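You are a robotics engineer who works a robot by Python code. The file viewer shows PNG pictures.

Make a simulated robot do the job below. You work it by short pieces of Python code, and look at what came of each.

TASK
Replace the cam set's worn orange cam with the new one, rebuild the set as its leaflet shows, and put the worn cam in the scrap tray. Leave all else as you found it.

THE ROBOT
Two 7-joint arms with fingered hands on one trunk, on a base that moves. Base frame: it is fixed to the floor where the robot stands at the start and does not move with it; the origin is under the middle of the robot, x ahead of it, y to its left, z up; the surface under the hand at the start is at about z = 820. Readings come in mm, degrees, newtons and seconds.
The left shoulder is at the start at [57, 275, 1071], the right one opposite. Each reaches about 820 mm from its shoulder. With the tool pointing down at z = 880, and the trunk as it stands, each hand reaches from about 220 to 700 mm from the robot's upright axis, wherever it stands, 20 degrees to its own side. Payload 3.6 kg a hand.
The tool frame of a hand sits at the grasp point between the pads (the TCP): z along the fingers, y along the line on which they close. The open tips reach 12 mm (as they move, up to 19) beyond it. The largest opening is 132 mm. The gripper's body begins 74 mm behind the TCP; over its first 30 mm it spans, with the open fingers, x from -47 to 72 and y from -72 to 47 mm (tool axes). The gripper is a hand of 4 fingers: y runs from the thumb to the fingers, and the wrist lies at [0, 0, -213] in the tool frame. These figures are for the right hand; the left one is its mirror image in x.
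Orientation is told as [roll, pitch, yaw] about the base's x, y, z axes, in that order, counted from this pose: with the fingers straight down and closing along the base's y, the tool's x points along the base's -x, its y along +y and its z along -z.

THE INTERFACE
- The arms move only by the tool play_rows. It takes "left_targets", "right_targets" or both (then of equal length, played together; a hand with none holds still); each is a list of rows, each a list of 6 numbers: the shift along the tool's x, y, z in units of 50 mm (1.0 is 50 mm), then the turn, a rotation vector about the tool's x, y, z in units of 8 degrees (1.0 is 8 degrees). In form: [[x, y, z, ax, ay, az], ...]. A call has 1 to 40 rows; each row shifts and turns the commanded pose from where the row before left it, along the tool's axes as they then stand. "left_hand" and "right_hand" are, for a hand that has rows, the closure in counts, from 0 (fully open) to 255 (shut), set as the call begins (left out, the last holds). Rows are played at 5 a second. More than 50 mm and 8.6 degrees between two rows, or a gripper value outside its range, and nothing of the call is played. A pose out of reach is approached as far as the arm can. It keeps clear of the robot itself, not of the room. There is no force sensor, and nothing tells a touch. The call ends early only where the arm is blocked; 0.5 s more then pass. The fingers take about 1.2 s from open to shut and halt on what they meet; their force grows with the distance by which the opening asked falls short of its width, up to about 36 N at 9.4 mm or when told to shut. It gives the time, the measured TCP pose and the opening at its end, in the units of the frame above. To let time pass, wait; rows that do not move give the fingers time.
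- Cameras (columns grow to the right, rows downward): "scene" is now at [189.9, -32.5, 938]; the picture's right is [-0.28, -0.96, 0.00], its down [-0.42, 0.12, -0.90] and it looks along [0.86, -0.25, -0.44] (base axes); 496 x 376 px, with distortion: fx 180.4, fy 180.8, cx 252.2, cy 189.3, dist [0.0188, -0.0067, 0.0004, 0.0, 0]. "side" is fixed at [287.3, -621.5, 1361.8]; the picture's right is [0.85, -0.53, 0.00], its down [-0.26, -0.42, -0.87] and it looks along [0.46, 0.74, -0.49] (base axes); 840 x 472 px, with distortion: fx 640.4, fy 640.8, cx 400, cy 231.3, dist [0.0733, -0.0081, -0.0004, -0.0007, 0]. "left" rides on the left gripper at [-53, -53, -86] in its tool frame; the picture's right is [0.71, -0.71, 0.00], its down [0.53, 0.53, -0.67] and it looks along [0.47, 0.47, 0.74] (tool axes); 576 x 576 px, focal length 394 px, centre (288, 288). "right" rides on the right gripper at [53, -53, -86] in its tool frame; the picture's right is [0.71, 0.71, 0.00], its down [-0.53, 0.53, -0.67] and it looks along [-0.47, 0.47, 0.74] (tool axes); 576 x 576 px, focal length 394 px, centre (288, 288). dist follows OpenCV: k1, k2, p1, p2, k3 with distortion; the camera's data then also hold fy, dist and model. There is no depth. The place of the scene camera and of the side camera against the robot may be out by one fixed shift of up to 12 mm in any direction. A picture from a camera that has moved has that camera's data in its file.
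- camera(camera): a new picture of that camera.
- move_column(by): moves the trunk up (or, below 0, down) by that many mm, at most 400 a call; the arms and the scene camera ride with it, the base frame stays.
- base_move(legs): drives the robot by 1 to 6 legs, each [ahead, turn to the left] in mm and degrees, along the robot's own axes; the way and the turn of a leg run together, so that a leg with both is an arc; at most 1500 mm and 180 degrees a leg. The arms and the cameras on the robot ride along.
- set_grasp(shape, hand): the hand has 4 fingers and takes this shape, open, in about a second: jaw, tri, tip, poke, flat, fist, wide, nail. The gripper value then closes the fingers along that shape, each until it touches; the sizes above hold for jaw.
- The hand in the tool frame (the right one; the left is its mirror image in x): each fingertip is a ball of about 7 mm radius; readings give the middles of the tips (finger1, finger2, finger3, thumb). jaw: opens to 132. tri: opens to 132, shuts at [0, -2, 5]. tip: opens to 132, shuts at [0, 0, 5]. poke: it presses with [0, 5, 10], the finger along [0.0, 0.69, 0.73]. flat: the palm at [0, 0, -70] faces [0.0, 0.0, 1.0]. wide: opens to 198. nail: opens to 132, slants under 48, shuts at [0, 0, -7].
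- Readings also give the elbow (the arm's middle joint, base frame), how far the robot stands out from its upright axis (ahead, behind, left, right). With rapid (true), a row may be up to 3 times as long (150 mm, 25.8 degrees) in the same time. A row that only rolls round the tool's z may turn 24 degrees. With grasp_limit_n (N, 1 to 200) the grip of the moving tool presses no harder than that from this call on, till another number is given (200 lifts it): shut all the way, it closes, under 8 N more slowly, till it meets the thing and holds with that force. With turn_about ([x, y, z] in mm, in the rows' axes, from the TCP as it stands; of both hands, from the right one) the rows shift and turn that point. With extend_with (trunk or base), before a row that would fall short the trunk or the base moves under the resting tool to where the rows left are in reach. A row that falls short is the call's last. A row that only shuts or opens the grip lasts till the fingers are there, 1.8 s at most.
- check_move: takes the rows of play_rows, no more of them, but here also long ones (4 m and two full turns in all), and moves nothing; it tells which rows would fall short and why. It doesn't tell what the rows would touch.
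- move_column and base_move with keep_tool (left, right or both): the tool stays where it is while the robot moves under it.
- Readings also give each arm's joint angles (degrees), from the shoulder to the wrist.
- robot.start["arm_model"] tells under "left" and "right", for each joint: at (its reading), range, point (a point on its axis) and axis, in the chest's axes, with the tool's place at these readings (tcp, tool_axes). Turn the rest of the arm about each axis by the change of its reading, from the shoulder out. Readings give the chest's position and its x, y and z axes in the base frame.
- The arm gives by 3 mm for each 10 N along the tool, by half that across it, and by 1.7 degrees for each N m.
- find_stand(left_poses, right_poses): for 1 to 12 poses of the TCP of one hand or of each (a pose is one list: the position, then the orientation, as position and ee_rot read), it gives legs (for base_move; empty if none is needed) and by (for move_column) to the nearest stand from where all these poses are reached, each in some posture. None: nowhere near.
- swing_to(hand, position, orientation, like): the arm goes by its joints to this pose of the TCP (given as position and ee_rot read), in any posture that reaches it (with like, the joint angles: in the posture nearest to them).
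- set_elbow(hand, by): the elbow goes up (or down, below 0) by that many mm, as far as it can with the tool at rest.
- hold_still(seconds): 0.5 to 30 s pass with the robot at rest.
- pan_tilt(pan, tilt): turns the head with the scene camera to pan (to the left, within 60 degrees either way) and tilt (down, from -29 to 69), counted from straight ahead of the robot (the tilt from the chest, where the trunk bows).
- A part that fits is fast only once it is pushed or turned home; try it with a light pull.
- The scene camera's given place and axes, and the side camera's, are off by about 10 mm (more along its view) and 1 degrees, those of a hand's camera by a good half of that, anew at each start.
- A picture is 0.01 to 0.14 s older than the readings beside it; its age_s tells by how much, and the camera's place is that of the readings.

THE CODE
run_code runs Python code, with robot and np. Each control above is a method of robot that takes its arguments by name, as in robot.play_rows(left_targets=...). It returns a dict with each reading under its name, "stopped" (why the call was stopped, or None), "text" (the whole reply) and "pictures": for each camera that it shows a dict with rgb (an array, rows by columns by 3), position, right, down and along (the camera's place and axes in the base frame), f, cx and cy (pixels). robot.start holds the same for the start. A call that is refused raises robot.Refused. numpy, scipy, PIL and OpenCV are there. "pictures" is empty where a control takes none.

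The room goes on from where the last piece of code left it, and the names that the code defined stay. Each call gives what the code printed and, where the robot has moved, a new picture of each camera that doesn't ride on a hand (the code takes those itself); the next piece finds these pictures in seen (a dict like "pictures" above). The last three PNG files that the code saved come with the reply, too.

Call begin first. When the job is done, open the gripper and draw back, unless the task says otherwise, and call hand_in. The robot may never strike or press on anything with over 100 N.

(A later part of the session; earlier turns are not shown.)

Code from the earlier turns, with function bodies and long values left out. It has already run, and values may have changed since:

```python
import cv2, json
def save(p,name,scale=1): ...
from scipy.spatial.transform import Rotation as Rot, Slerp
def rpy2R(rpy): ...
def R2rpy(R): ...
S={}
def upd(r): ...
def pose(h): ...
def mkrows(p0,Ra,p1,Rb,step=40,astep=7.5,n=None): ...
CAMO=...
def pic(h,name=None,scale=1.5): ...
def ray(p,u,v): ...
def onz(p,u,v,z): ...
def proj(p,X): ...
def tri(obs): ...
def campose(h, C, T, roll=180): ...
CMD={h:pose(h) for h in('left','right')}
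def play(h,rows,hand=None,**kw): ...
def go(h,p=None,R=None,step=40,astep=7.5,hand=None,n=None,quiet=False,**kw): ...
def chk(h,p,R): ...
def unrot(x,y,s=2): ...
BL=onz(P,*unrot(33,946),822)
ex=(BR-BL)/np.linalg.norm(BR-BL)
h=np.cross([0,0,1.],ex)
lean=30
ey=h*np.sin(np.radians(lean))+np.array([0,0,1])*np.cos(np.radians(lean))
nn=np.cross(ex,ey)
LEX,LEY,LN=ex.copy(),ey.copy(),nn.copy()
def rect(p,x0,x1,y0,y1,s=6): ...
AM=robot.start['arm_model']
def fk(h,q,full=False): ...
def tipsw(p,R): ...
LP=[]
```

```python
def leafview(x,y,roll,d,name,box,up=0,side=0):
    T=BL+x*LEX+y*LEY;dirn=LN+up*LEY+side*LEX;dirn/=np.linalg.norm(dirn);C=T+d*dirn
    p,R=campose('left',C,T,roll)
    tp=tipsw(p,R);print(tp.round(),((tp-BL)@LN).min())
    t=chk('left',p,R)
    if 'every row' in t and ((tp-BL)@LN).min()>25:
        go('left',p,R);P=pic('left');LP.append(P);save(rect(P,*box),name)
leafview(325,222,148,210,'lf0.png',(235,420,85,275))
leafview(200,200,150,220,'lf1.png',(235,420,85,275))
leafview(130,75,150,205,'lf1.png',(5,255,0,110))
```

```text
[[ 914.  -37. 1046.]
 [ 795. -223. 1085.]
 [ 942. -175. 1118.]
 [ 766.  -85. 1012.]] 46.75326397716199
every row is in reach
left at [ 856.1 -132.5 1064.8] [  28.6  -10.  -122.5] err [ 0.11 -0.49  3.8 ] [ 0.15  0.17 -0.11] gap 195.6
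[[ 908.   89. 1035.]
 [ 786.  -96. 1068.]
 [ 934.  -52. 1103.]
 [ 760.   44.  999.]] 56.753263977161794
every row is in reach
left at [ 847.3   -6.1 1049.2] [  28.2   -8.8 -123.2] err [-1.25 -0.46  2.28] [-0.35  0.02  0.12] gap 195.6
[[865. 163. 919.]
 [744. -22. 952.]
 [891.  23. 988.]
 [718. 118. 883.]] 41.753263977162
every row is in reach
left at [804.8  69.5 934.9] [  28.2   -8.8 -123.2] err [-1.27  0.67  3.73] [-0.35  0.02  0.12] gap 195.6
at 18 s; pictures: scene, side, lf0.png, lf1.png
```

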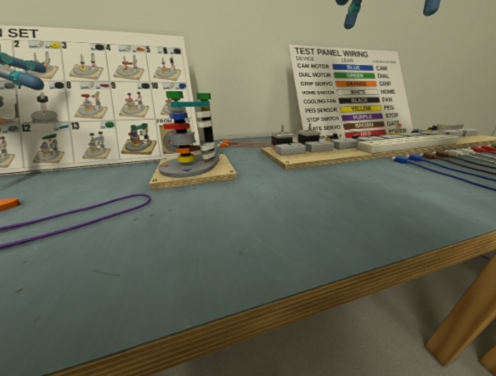

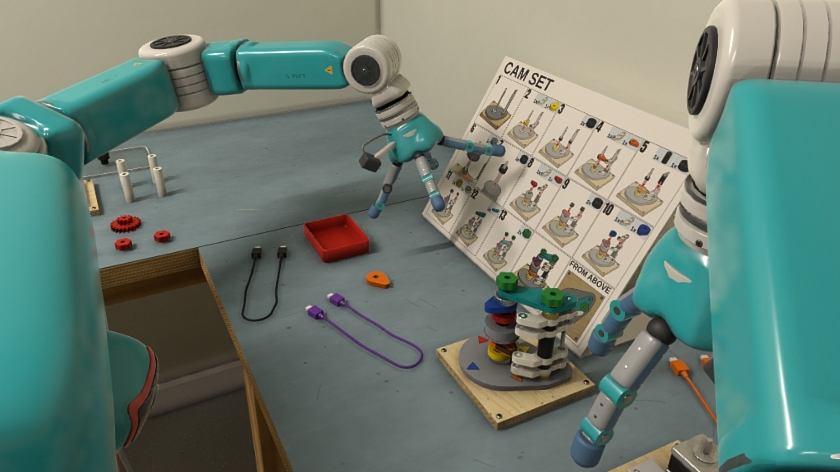

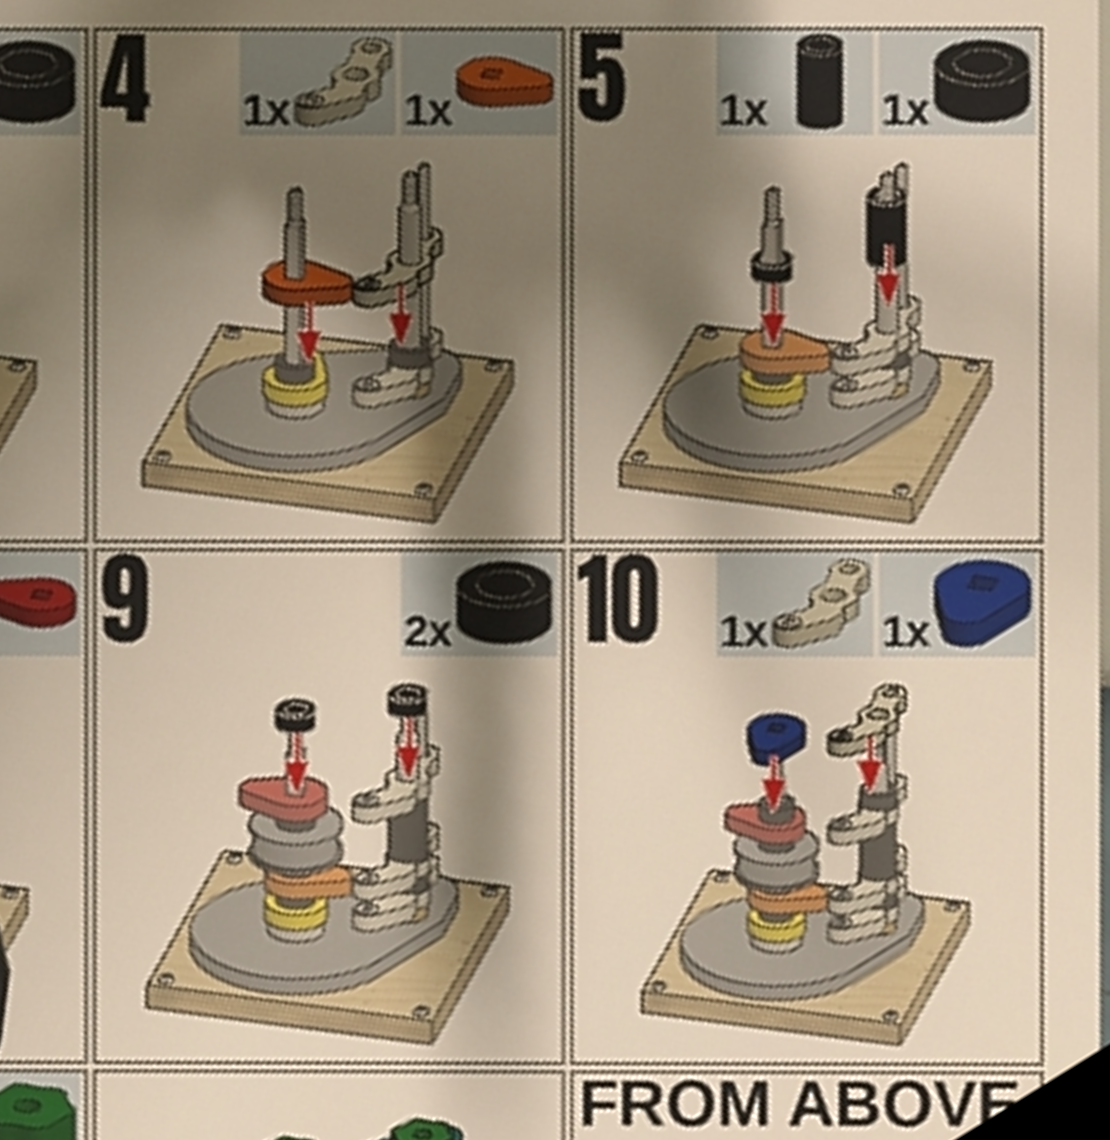

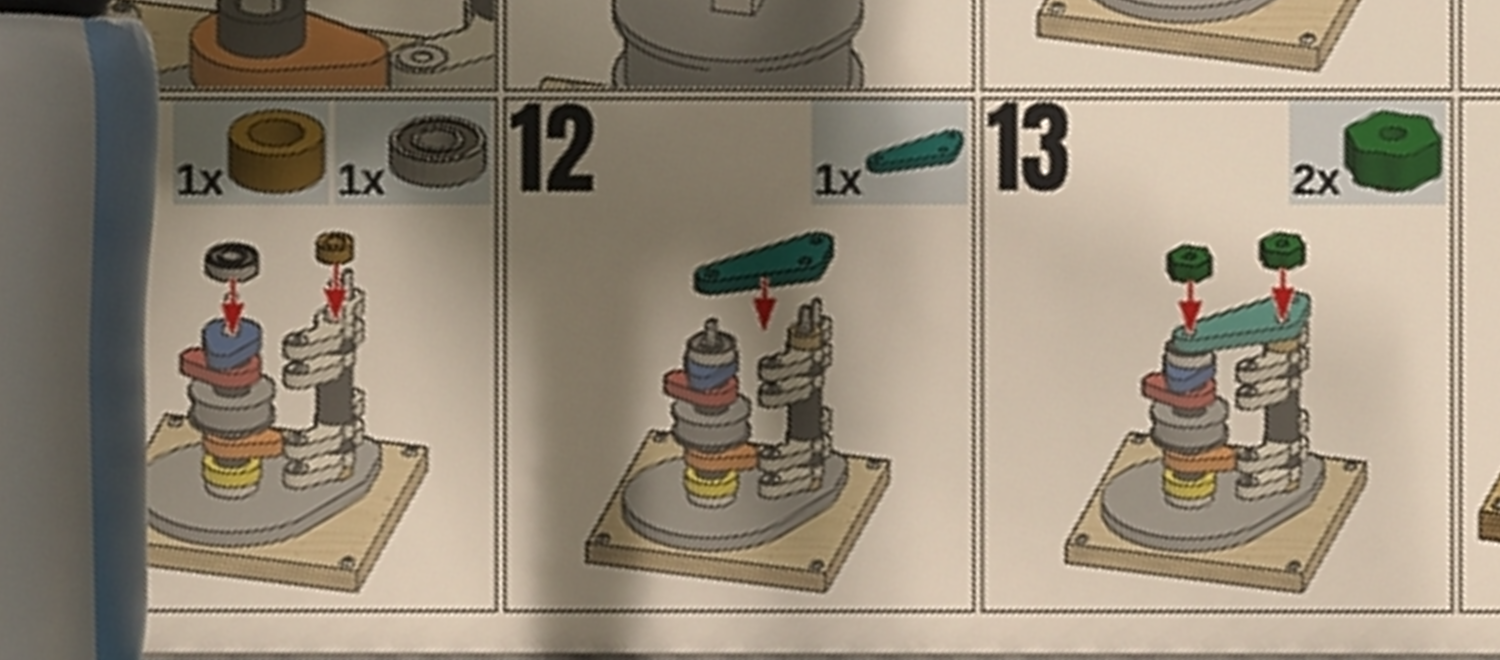

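```python
go('left',CMD['left'][0]+[-20,0,110])
T=BL+325*LEX+55*LEY
p,R=campose('left',T+np.array([-135,75,175]),T,180);print(p,R2rpy(R),tipsw(p,R).round(),((tipsw(p,R)-BL)@LN))
chk('left',p,R)
for C,T in [([640,20,1010],[730,-195,895]),([560,-90,1030],[730,-195,895])]:
    p,R=campose('left',C,T,180);print(p,R2rpy(R),tipsw(p,R).round());chk('left',p,R)
```

```text
left at [ 783.8   70.8 1041.7] [  28.    -8.9 -123.1] err [-2.27  1.97  0.53] [-0.33  0.24  0.19] gap 195.6
[786.25 -92.21 958.  ] [  -0.34   -0.34 -164.05] [[ 894.  -61.  962.]
 [ 679. -123.  964.]
 [ 817. -200.  962.]
 [ 756.   15.  964.]] [ 19.79 200.93  74.45 146.27]
left hand would fall short: row 3, 4, 5, 6, 7 (row 3: joint 7 at its end (1 is at the shoulder); short by 19.0 mm and 5.0 degrees; another posture of the arm reaches the last pose; with extend_with the robot looks for a place from which the rows are in reach)
[679.21 -73.68 958.03] [ 15.81  15.24 159.84] [[ 780. -109.  992.]
 [ 577.  -35.  933.]
 [ 634. -170.  992.]
 [ 723.   26.  933.]]
left hand would fall short: row 3, 4, 5, 6, 7, 8, 9, 10 (row 3: joint 7 at its end (1 is at the shoulder); short by 16.0 mm and 6.0 degrees; another posture of the arm reaches the last pose; with extend_with the robot looks for a place from which the rows are in reach)
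[ 639.62 -139.18  964.76] [  10.03    9.88 -165.83] [[ 746. -112.  989.]
 [ 532. -166.  950.]
 [ 662. -246.  989.]
 [ 615.  -31.  950.]]
every row is in reach
at 19 s; pictures: scene, side
```

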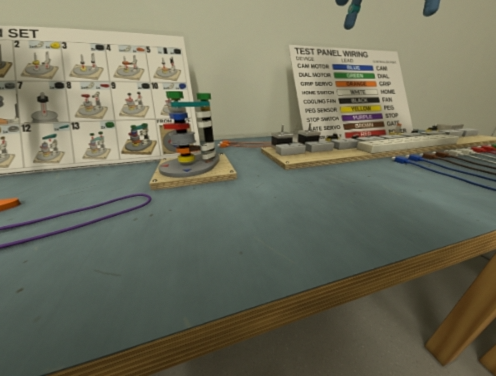

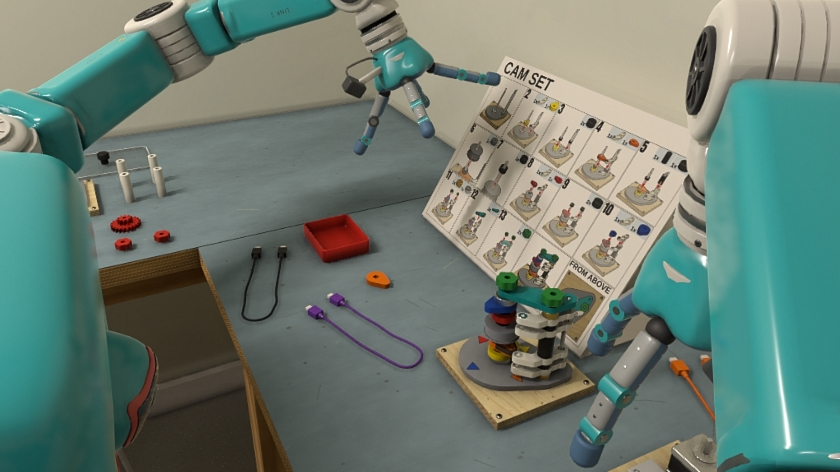

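```python
go('left',[640,130,1080],rpy2R([0,0,-135]))
r=upd(robot.set_grasp(shape='jaw',hand='left'))
q=list(S['left_joint angles']);print(q)
like=q[:4]+[q[4]+180,-q[5],q[6]+180];print(like,fk('left',like))
try:
    r=upd(robot.swing_to(hand='left',position=[640,130,1080],orientation=[0,0,-150],like=like));print(r['text']);CMD['left']=pose('left')
except robot.Refused as e: print('refused',e)
```

```text
left at [ 637.8  131.7 1080.9] [   0.2    0.1 -135. ] err [-2.2  1.7  0.9] [-0.07 -0.21 -0.  ] gap 195.6
[102.6, 74.1, -61.0, 99.4, -65.9, 110.8, -163.2]
[102.6, 74.1, -61.0, 99.4, 114.1, -110.8, 16.80000000000001] (array([ 636.84,  131.42, 1082.67]), array([[ 0.71,  0.71,  0.  ],
       [ 0.71, -0.71, -0.  ],
       [ 0.  ,  0.  , -1.  ]]))
clock: 27.7
left_position: [639.8, 129.5, 1080.7]
left_ee_rot: [-0.2, -0.1, -150.1]
left_finger_gap: 131.7
left_shape: jaw
left_fingertips: [[-73.1, 0.6, 4.7], [-0.3, 73.6, 3.8], [73.4, -0.1, 5.2], [-0.5, -73.1, 4.4]]
left_joint angles: [112.1, 75.8, -74.6, 99.0, 117.6, -105.3, -1.0]
left_elbow: [475.8, 351.2, 1207.5]
right_position: [602.3, -462.4, 1059.1]
right_ee_rot: [0.1, 0.1, -7.5]
right_finger_gap: 131.9
right_shape: jaw
right_fingertips: [[72.2, -0.1, 4.2], [0.6, 72.1, 5.5], [-72.0, -1.1, 5.2], [0.0, -72.9, 4.9]]
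right_joint angles: [93.5, 66.6, -51.4, 91.4, 104.2, -115.4, -39.3]
right_elbow: [390.6, -615.7, 1141.7]
trunk travel left (down, up): [-325.0, 351.0]
robot x, y, heading: [175.1, -104.9, -7.9]
stands out: [550.0, 253.0, 562.0, 551.0]
chest position: [192.6, -108.7, 1047.5]
chest axes: [[0.9883, -0.1301, -0.0795], [0.1305, 0.9914, -0.0001], [0.0788, -0.0103, 0.9968]]
head pan, tilt: [-16.2, 26.2]
at 28 s; pictures: scene, side
```

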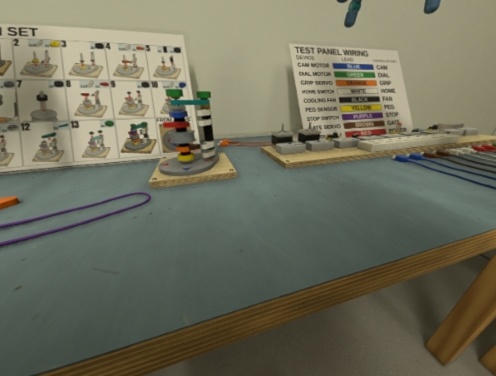

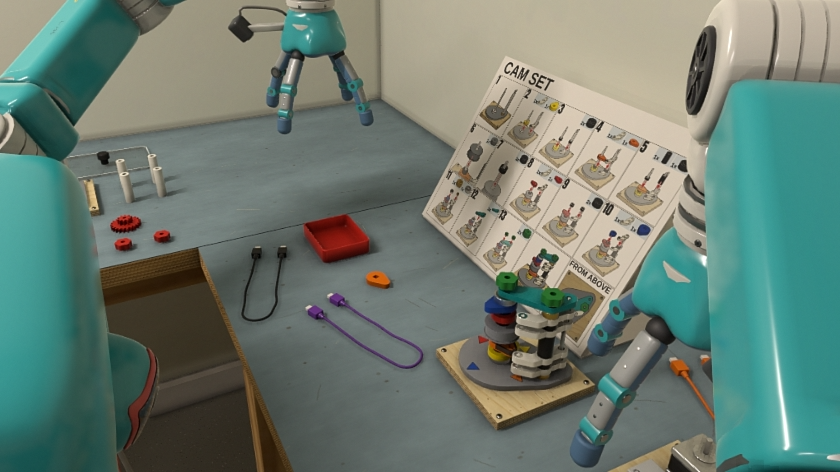

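```python
def handpts(h,p,R,rad=73):
    P=[]
    for d in([1,0],[0,1],[-1,0],[0,-1]):
        for t in np.linspace(0,1,6):
            r_=38+(rad-38)*t;P.append([d[0]*r_,d[1]*r_,-80+85*t,11])
    P+= [[0,0,-100,45],[0,0,-150,42],[0,0,-213,50],list(CAMO[h][0]*[1.1,1.1,1.05])+[22]]
    P=np.array(P,float);return P[:,:3]@R.T+p,P[:,3]
SETAX=[((712,-183),28),((735,-210),25),((760,-235),25)]
def clear(h,p,R,rad=73):
    X,r=handpts(h,p,R,rad)
    dt=(X[:,2]-r-820).min();dl=np.where((X[:,2]<1110)&(X[:,1]>-260)&(X[:,1]<230),(X-BL)@LN-r,999).min()
    ds=999
    for (c,rr) in SETAX:
        dh=np.maximum(np.linalg.norm(X[:,:2]-c,axis=1)-rr,0);dv=np.maximum(X[:,2]-965,0)
        ds=min(ds,(np.hypot(dh,dv)-r).min())
    return round(dt),round(dl),round(ds)
def look(h,C,T,roll=180,name=None,scale=2,minc=15,rad=73):
    p,R=campose(h,C,T,roll)
    p0,Ra=CMD[h];sl=Slerp([0,1],Rot.from_matrix([Ra,R]))
    cl=np.array([clear(h,p0+(p-p0)*t,sl(t).as_matrix(),rad) for t in np.linspace(0.1,1,10)]).min(0)
    print('clear',cl,end=' ')
    if cl.min()<minc: print('too close');return None
    t=chk(h,p,R)
    if 'every row' not in t: return None
    go(h,p,R);P=pic(h)
    if name: save(np.rot90(P['rgb'],2).copy(),name,scale)
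    return P
V=[]
V.append(look('left',[700,25,1000],[730,-200,895],name='a.png'))
V.append(look('left',[570,-50,980],[730,-200,895],name='b.png'))
V.append(look('left',[520,-200,980],[730,-200,895],name='c.png'))
```

```text
clear [ 95 110  27] every row is in reach
left at [715.3 -75.  951.6] [ 16.9  16.4 145.1] err [1.71 1.93 1.  ] [-0.1  -0.15  0.08] gap 131.7
clear [ 78 115  19] every row is in reach
left at [ 646.2 -120.9  938.6] [  19.9   19.1 -174.9] err [-0.95  1.43  1.38] [-0.11 -0.45 -0.07] gap 131.7
clear [ 77 155  11] too close
at 32 s; pictures: scene, side, a.png, b.png
```

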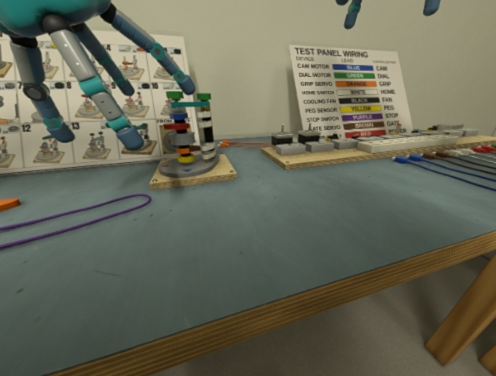

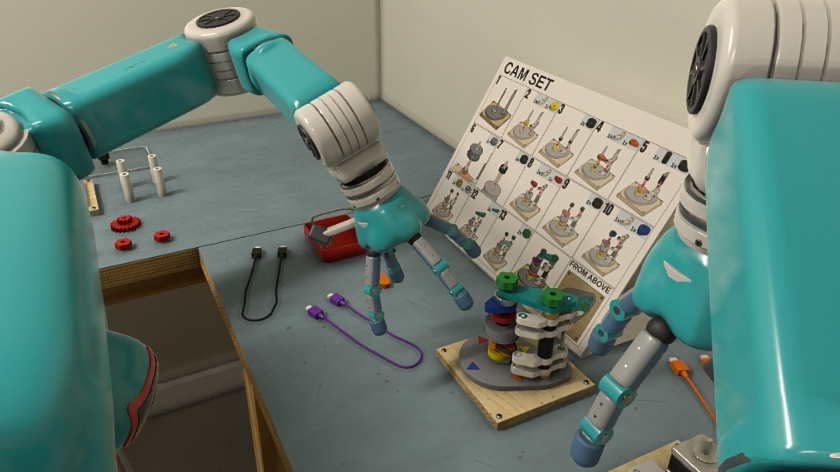

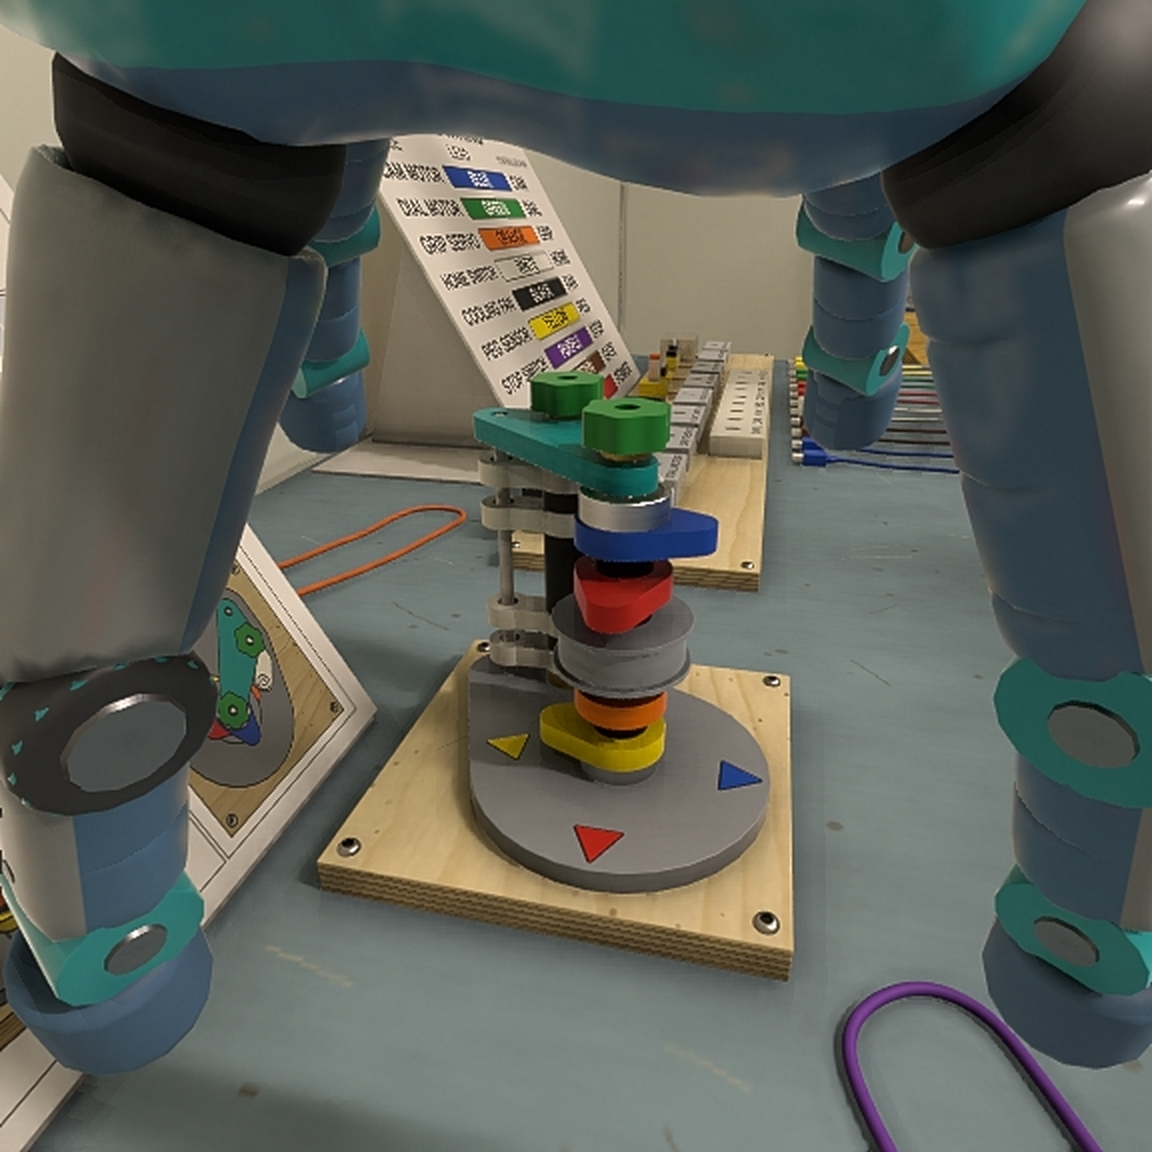

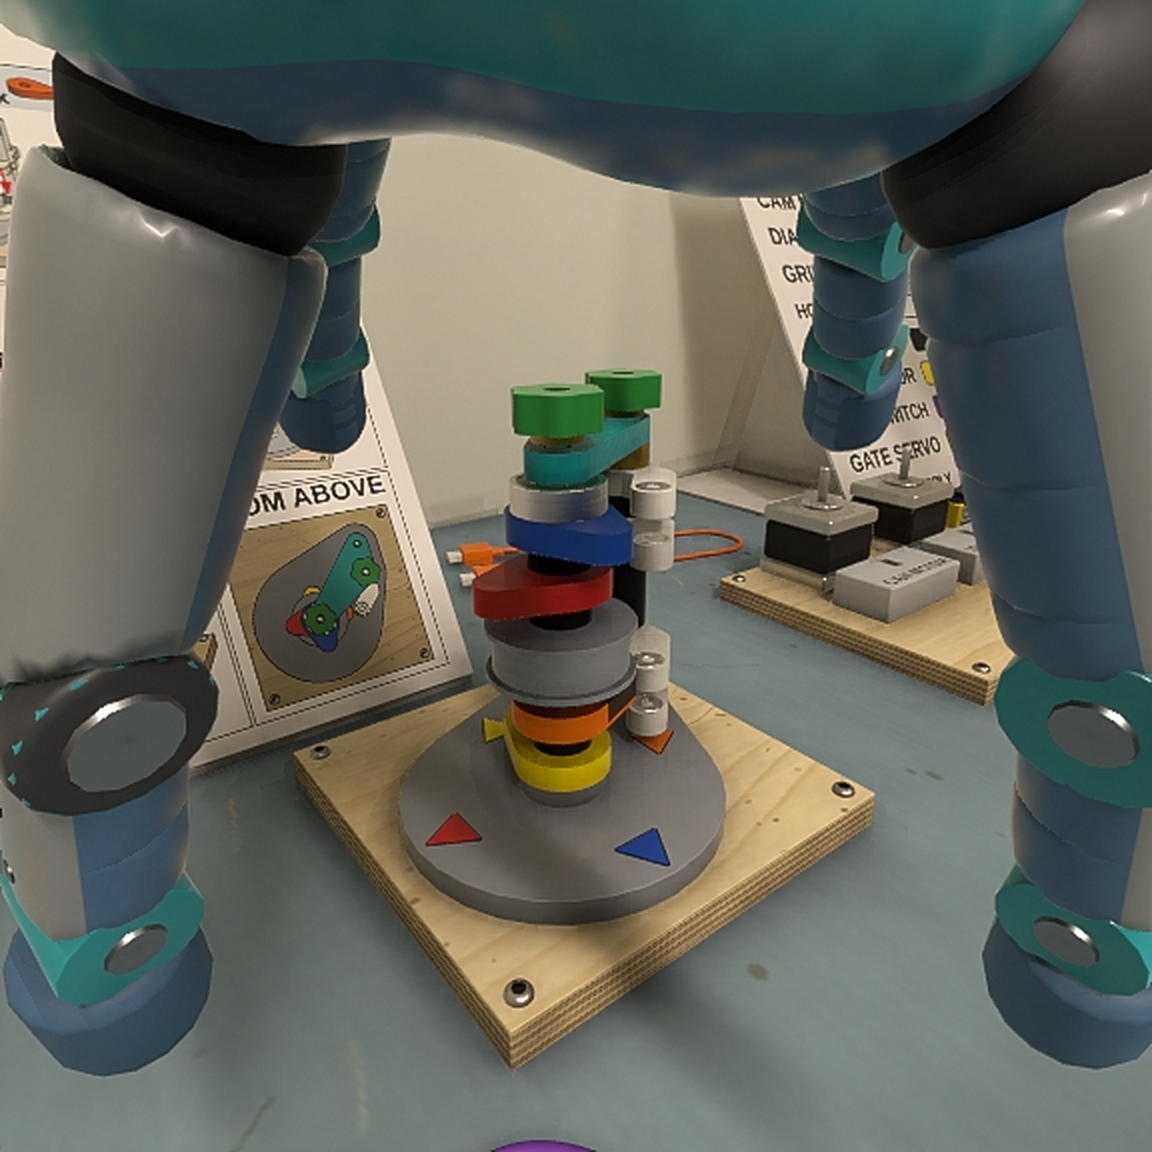

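```python
go('right',[520,-560,1080])
go('left',CMD['left'][0]+[-40,0,30])
V.append(look('left',[505,-190,975],[730,-200,895],name='a.png'))
go('left',CMD['left'][0]+[-20,0,70])
V.append(look('left',[560,-290,1080],[730,-200,895],name='b.png'))
V.append(look('left',[690,-190,1130],[725,-195,895],name='c.png'))
```

```text
right at [ 521.8 -560.7 1080.2] [ 0.2  0.1 -7.5] err [ 1.8 -0.7  0.2] [ 0.1  -0.01 -0.  ] gap 131.9
left at [ 607.5 -122.   966.5] [  19.8   19.  -174.9] err [ 0.35  0.33 -0.72] [-0.03 -0.34 -0.04] gap 131.7
clear [ 75 194  24] every row is in reach
left at [ 612.6 -196.2  934.7] [  21.    20.  -133.7] err [ 0.78 -1.45 -0.55] [ 0.21 -0.16  0.16] gap 131.7
left at [ 590.  -194.4 1005. ] [  21.    19.8 -133.9] err [-1.82  0.35 -0.25] [ 0.06 -0.02 -0.04] gap 131.7
clear [146 216  34] every row is in reach
left at [ 630.6 -254.6  999.3] [   2.8    2.8 -106.9] err [-1.04 -2.53 -0.43] [-0.11  0.22  0.13] gap 131.7
clear [153 135   8] too close
at 38 s; pictures: scene, side, a.png, b.png
```

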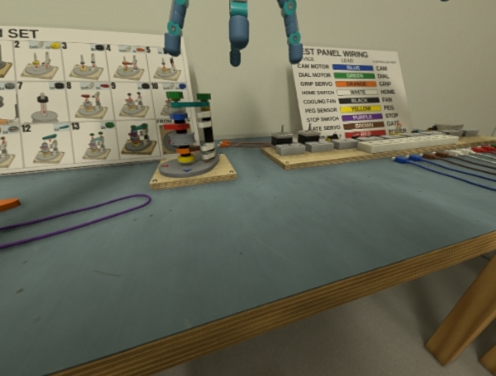

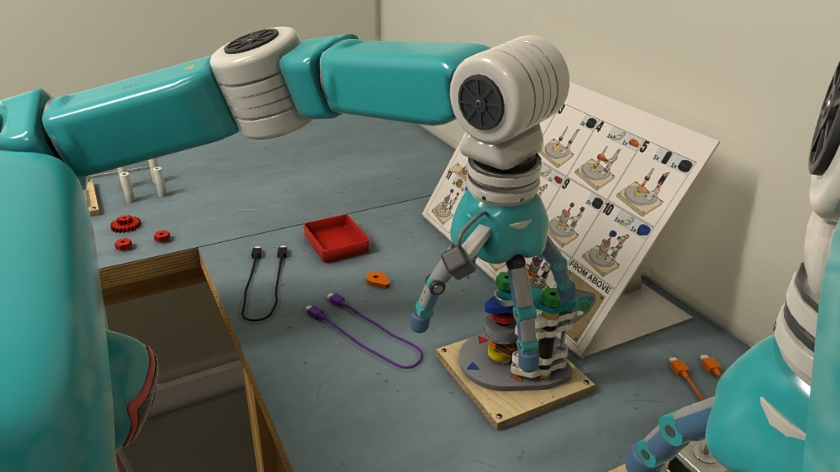

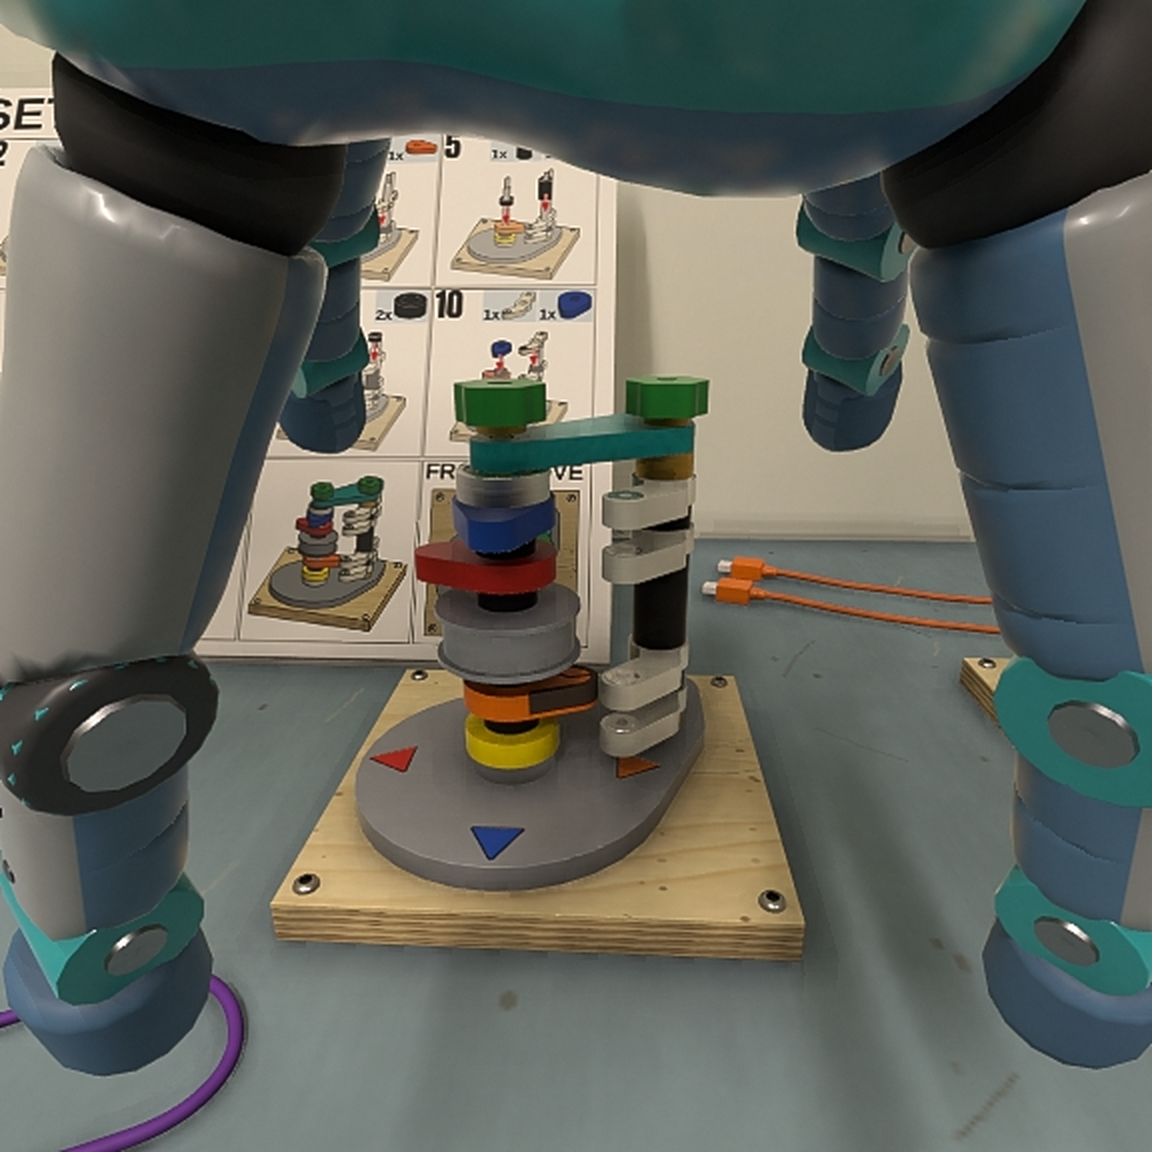

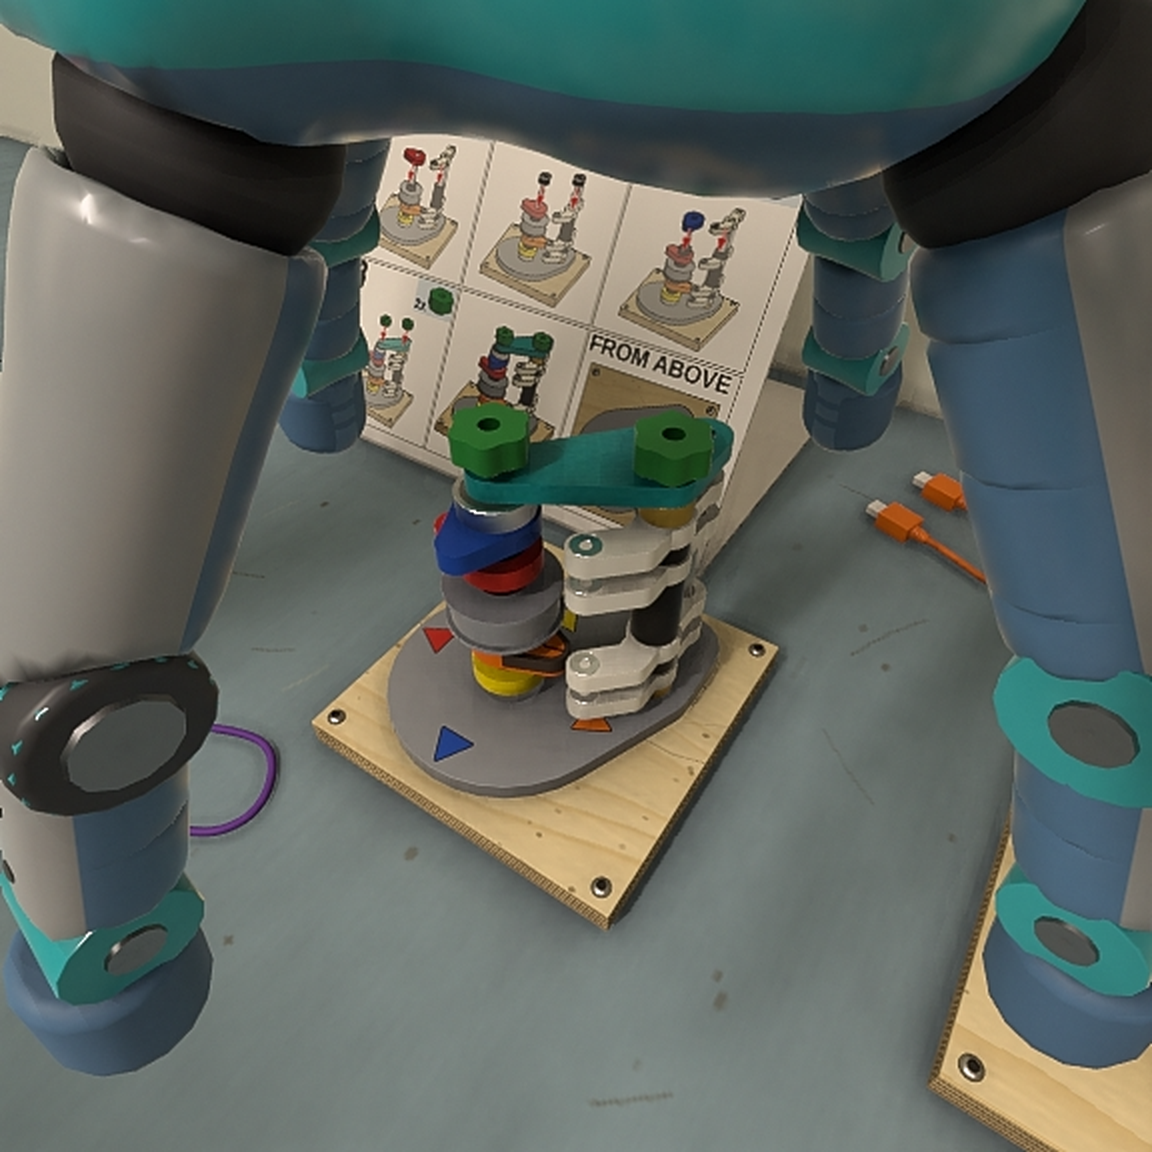

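```python
V=[v for v in V if v is not None]
go('left',CMD['left'][0]+[0,0,50])
V.append(look('left',[670,-185,1150],[725,-195,895],name='a.png'))
V.append(look('left',[680,-100,1130],[725,-195,880],name='b.png'))
V.append(look('left',[740,-50,1090],[725,-195,880],name='c.png'))
V.append(look('left',[600,-110,1100],[725,-195,880],roll=140))
V.append(look('left',[600,-110,1100],[725,-195,880],roll=220))
V=[v for v in V if v is not None];print(len(V))
```

```text
left at [ 632.7 -254.1 1011.4] [   3.     2.9 -107. ] err [  1.06  -2.03 -38.33] [-0.08 -0.    0.02] gap 131.7
clear [177 155  34] left hand would fall short: row 3, 4, 5, 6 (row 3: the arm would meet the robot's body; short by 13.0 mm and 8.0 degrees; no clear posture reaches the last pose from here; it does with the base 200.0 mm ahead and 0.0 to the left; it does with the tool turned by [-22.0, -18.0, 10.0] degrees about the base axes; with extend_with the robot looks for a place from which the rows are in reach)
clear [172 132  30] every row is in reach
left at [ 697.7 -137.2  985.6] [-13.7 -13.1 161.9] err [ -0.57   1.37 -38.6 ] [-0.15 -0.25 -0.05] gap 131.7
clear [153 109  13] too close
clear [139 134  31] every row is in reach
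left at [ 651.8 -146.5  967.5] [   6.4  -24.5 -138.3] err [ -0.14   0.12 -37.76] [-0.05 -0.36  0.39] gap 131.7
clear [139 165  26] every row is in reach
left at [ 654.8 -143.8  966.4] [-24.9   5.4 157.4] err [  1.65   1.05 -38.86] [ 0.09  0.1  -0.17] gap 131.7
7
at 47 s; pictures: scene, side, b.png
```

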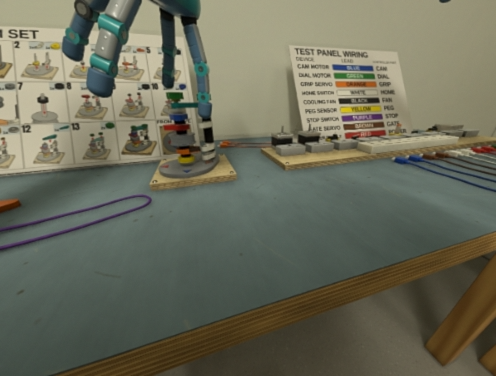

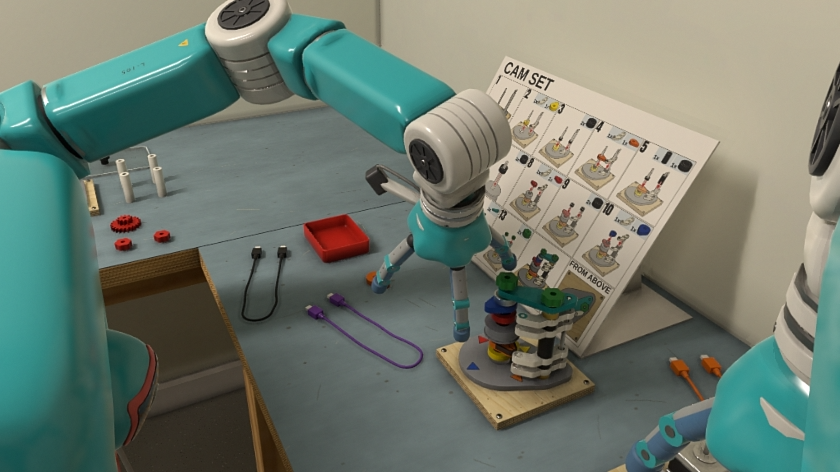

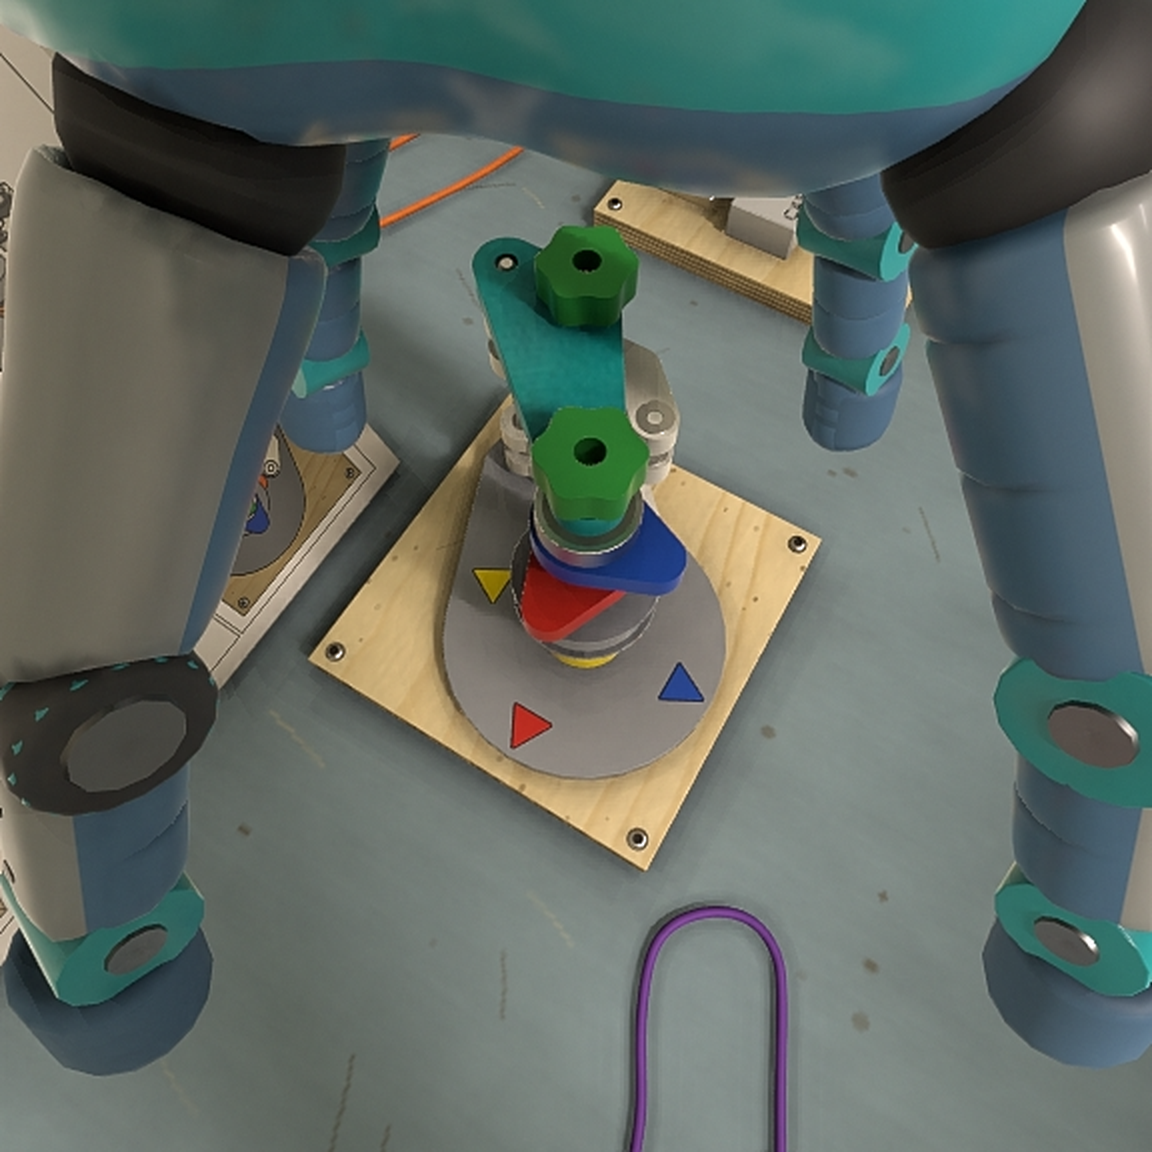

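```python
def cam2hand(h,P):
    o,M=CAMO[h];R=np.array([P['right'],P['down'],P['along']]).T@M;U,_,Vt=np.linalg.svd(R);R=U@Vt
    return np.array(P['position'])-R@o,R
for P in V: print(clear('left',*cam2hand('left',P)),end=' ')
print()
class Short(Exception): pass
def go(h,p=None,R=None,step=40,astep=7.5,hand=None,n=None,quiet=False,tol=5,**kw):
    p0,Ra=CMD[h]
    p=p0 if p is None else np.array(p,float);R=Ra if R is None else R
    rows=mkrows(p0,Ra,p,R,step,astep,n)
    for i in range(0,len(rows),40):
        r=play(h,rows[i:i+40],hand,**kw)
        if r.get('stopped'): break
    pm,Rm=pose(h)
    e=pm-p;ea=np.degrees(Rot.from_matrix(Rm@R.T).as_rotvec())
    if not quiet: print(h,'at',pm,np.array(S[h+'_ee_rot']),'err',e,ea,'gap',S[h+'_finger_gap'])
    if r.get('stopped') or np.linalg.norm(e)>tol or np.linalg.norm(ea)>3:
        CMD[h]=(pm,Rm); print(r['text']); raise Short(str(e))
    CMD[h]=(p.copy(),R.copy())
    return r
CMD['left']=pose('left')
go('left',CMD['left'][0]+[-30,50,10])
r=go('left',[620,0,1000],rpy2R([0,0,-170]));print(r['text'])
for i in range(4):
    go('left',n=1)
for i in range(3):
    go('left',[620,0,970]);go('left',[620,0,1000])
```

```text
(94, 108, 27) (78, 154, 27) (75, 194, 23) (160, 224, 34) (134, 112, 5) (103, 158, -5) (101, 151, -7) 
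left at [621.6 -94.5 976.9] [-24.8   5.8 157.6] err [-3.2 -0.7  0.5] [-0.25 -0.33  0.19] gap 131.7
left at [616.8  -3.3 999.9] [   0.5    0.3 -169.5] err [-3.2 -3.3 -0.1] [-0.44 -0.38  0.5 ] gap 131.7
clock: 49.2
left_position: [616.8, -3.3, 999.9]
left_ee_rot: [0.5, 0.3, -169.5]
left_finger_gap: 131.7
left_shape: jaw
left_fingertips: [[-73.1, 0.6, 4.7], [-0.3, 73.6, 3.8], [73.4, -0.1, 5.2], [-0.5, -73.1, 4.4]]
left_joint angles: [111.5, 58.8, -80.5, 106.2, 114.6, -89.5, -1.6]
left_elbow: [527.6, 275.4, 1202.9]
right_position: [522.1, -560.1, 1081.4]
right_ee_rot: [0.1, 0.1, -7.5]
right_finger_gap: 131.9
right_shape: jaw
right_fingertips: [[72.2, -0.1, 4.2], [0.6, 72.1, 5.5], [-72.0, -1.1, 5.2], [0.0, -72.9, 4.9]]
right_joint angles: [102.0, 90.8, -65.8, 99.6, 114.3, -111.2, -52.8]
right_elbow: [276.5, -670.5, 1181.7]
left joints allow a turn about the tool's z of: [170.0, -210.0]
trunk travel left (down, up): [-325.0, 351.0]
robot x, y, heading: [175.1, -104.9, -7.9]
stands out: [503.0, 258.0, 488.0, 614.0]
chest position: [192.7, -108.5, 1048.7]
chest axes: [[0.9884, -0.1301, -0.0785], [0.1305, 0.9914, 0.0001], [0.0778, -0.0104, 0.9969]]
head pan, tilt: [-16.2, 26.2]
left at [617.   -3.1 999.8] [   0.3    0.2 -169.6] err [-3.  -3.1 -0.2] [-0.26 -0.25  0.4 ] gap 131.7
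left at [617.   -3.3 999.9] [   0.3    0.2 -169.7] err [-3.  -3.3 -0.1] [-0.26 -0.25  0.3 ] gap 131.7
left at [ 617.1   -3.3 1000. ] [   0.3    0.2 -169.7] err [-2.9 -3.3  0. ] [-0.26 -0.25  0.3 ] gap 131.7
left at [ 617.    -3.4 1000. ] [   0.3    0.2 -169.7] err [-3.  -3.4  0. ] [-0.26 -0.25  0.3 ] gap 131.7
left at [618.   -1.4 971. ] [   0.3    0.3 -169.7] err [-2.  -1.4  1. ] [-0.24 -0.35  0.3 ] gap 131.7
left at [ 618.4   -1.6 1000.3] [   0.3    0.2 -169.7] err [-1.6 -1.6  0.3] [-0.26 -0.25  0.3 ] gap 131.7
left at [618.2  -2.7 971.9] [   0.2    0.2 -169.7] err [-1.8 -2.7  1.9] [-0.16 -0.23  0.3 ] gap 131.7
left at [ 617.5   -0.5 1000.5] [   0.3    0.2 -169.7] err [-2.5 -0.5  0.5] [-0.26 -0.25  0.3 ] gap 131.7
left at [618.3  -1.7 970.1] [   0.2    0.2 -169.7] err [-1.7 -1.7  0.1] [-0.16 -0.23  0.3 ] gap 131.7
left at [ 617.4   -0.8 1000.1] [   0.3    0.2 -169.7] err [-2.6 -0.8  0.1] [-0.26 -0.25  0.3 ] gap 131.7
at 54 s; pictures: scene, side
```

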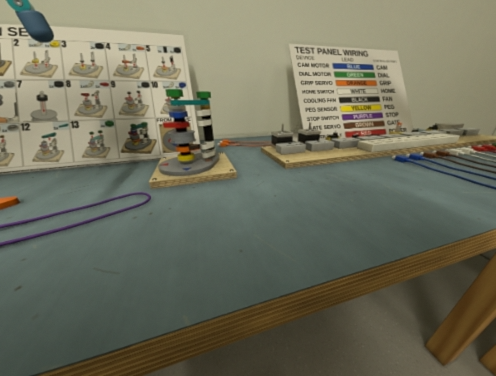

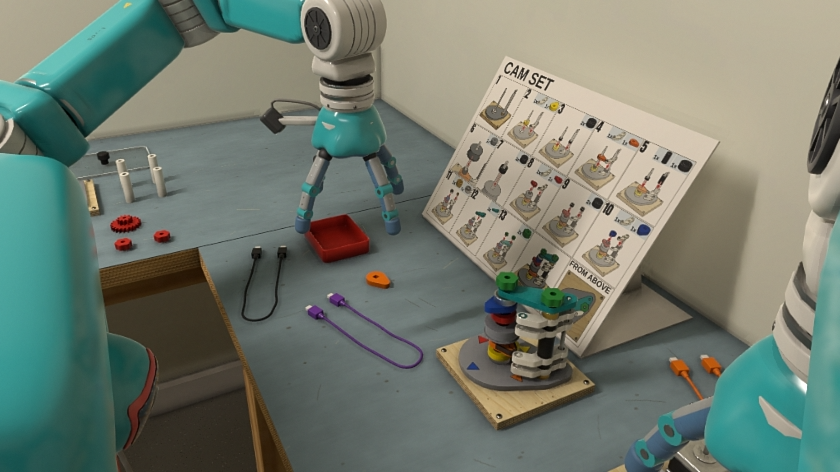

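```python
go('left',[600,120,1020])
SETAX=[((712,-183),22),((735,-210),22),((760,-235),22)]
VR=[]
go('right',[560,-400,1040])
VR.append(look('right',[580,-340,1060],[725,-195,880],name='a.png'))
VR.append(look('right',[700,-430,1030],[725,-205,890],name='b.png'))
VR.append(look('right',[780,-440,1030],[725,-205,890],name='c.png'))
```

```text
left at [ 596.2  118.8 1022.4] [   0.5    0.3 -169.7] err [-3.8 -1.2  2.4] [-0.44 -0.38  0.3 ] gap 131.7
right at [ 560.2 -402.3 1040.7] [ 0.1  0.1 -7.5] err [ 0.2 -2.3  0.7] [0. 0. 0.] gap 131.9
clear [141 227  36] every row is in reach
right at [ 637.1 -276.1  983.7] [ 4.7 -4.5 -0.2] err [-2.74  4.06  0.2 ] [-0.13  0.31 -0.01] gap 131.9
clear [118 207  21] every row is in reach
right at [ 711.1 -335.4  970.8] [ 11.7 -11.6  37.7] err [ 0.48 -0.95  2.21] [ 0.05 -0.1   0.22] gap 131.9
clear [118 999  24] every row is in reach
right at [ 756.7 -345.3  973.8] [ 13.  -12.2  56.6] err [-1.01 -0.56  2.48] [-0.29  0.29 -0.12] gap 131.9
at 61 s; pictures: scene, side, a.png, b.png, c.png
```

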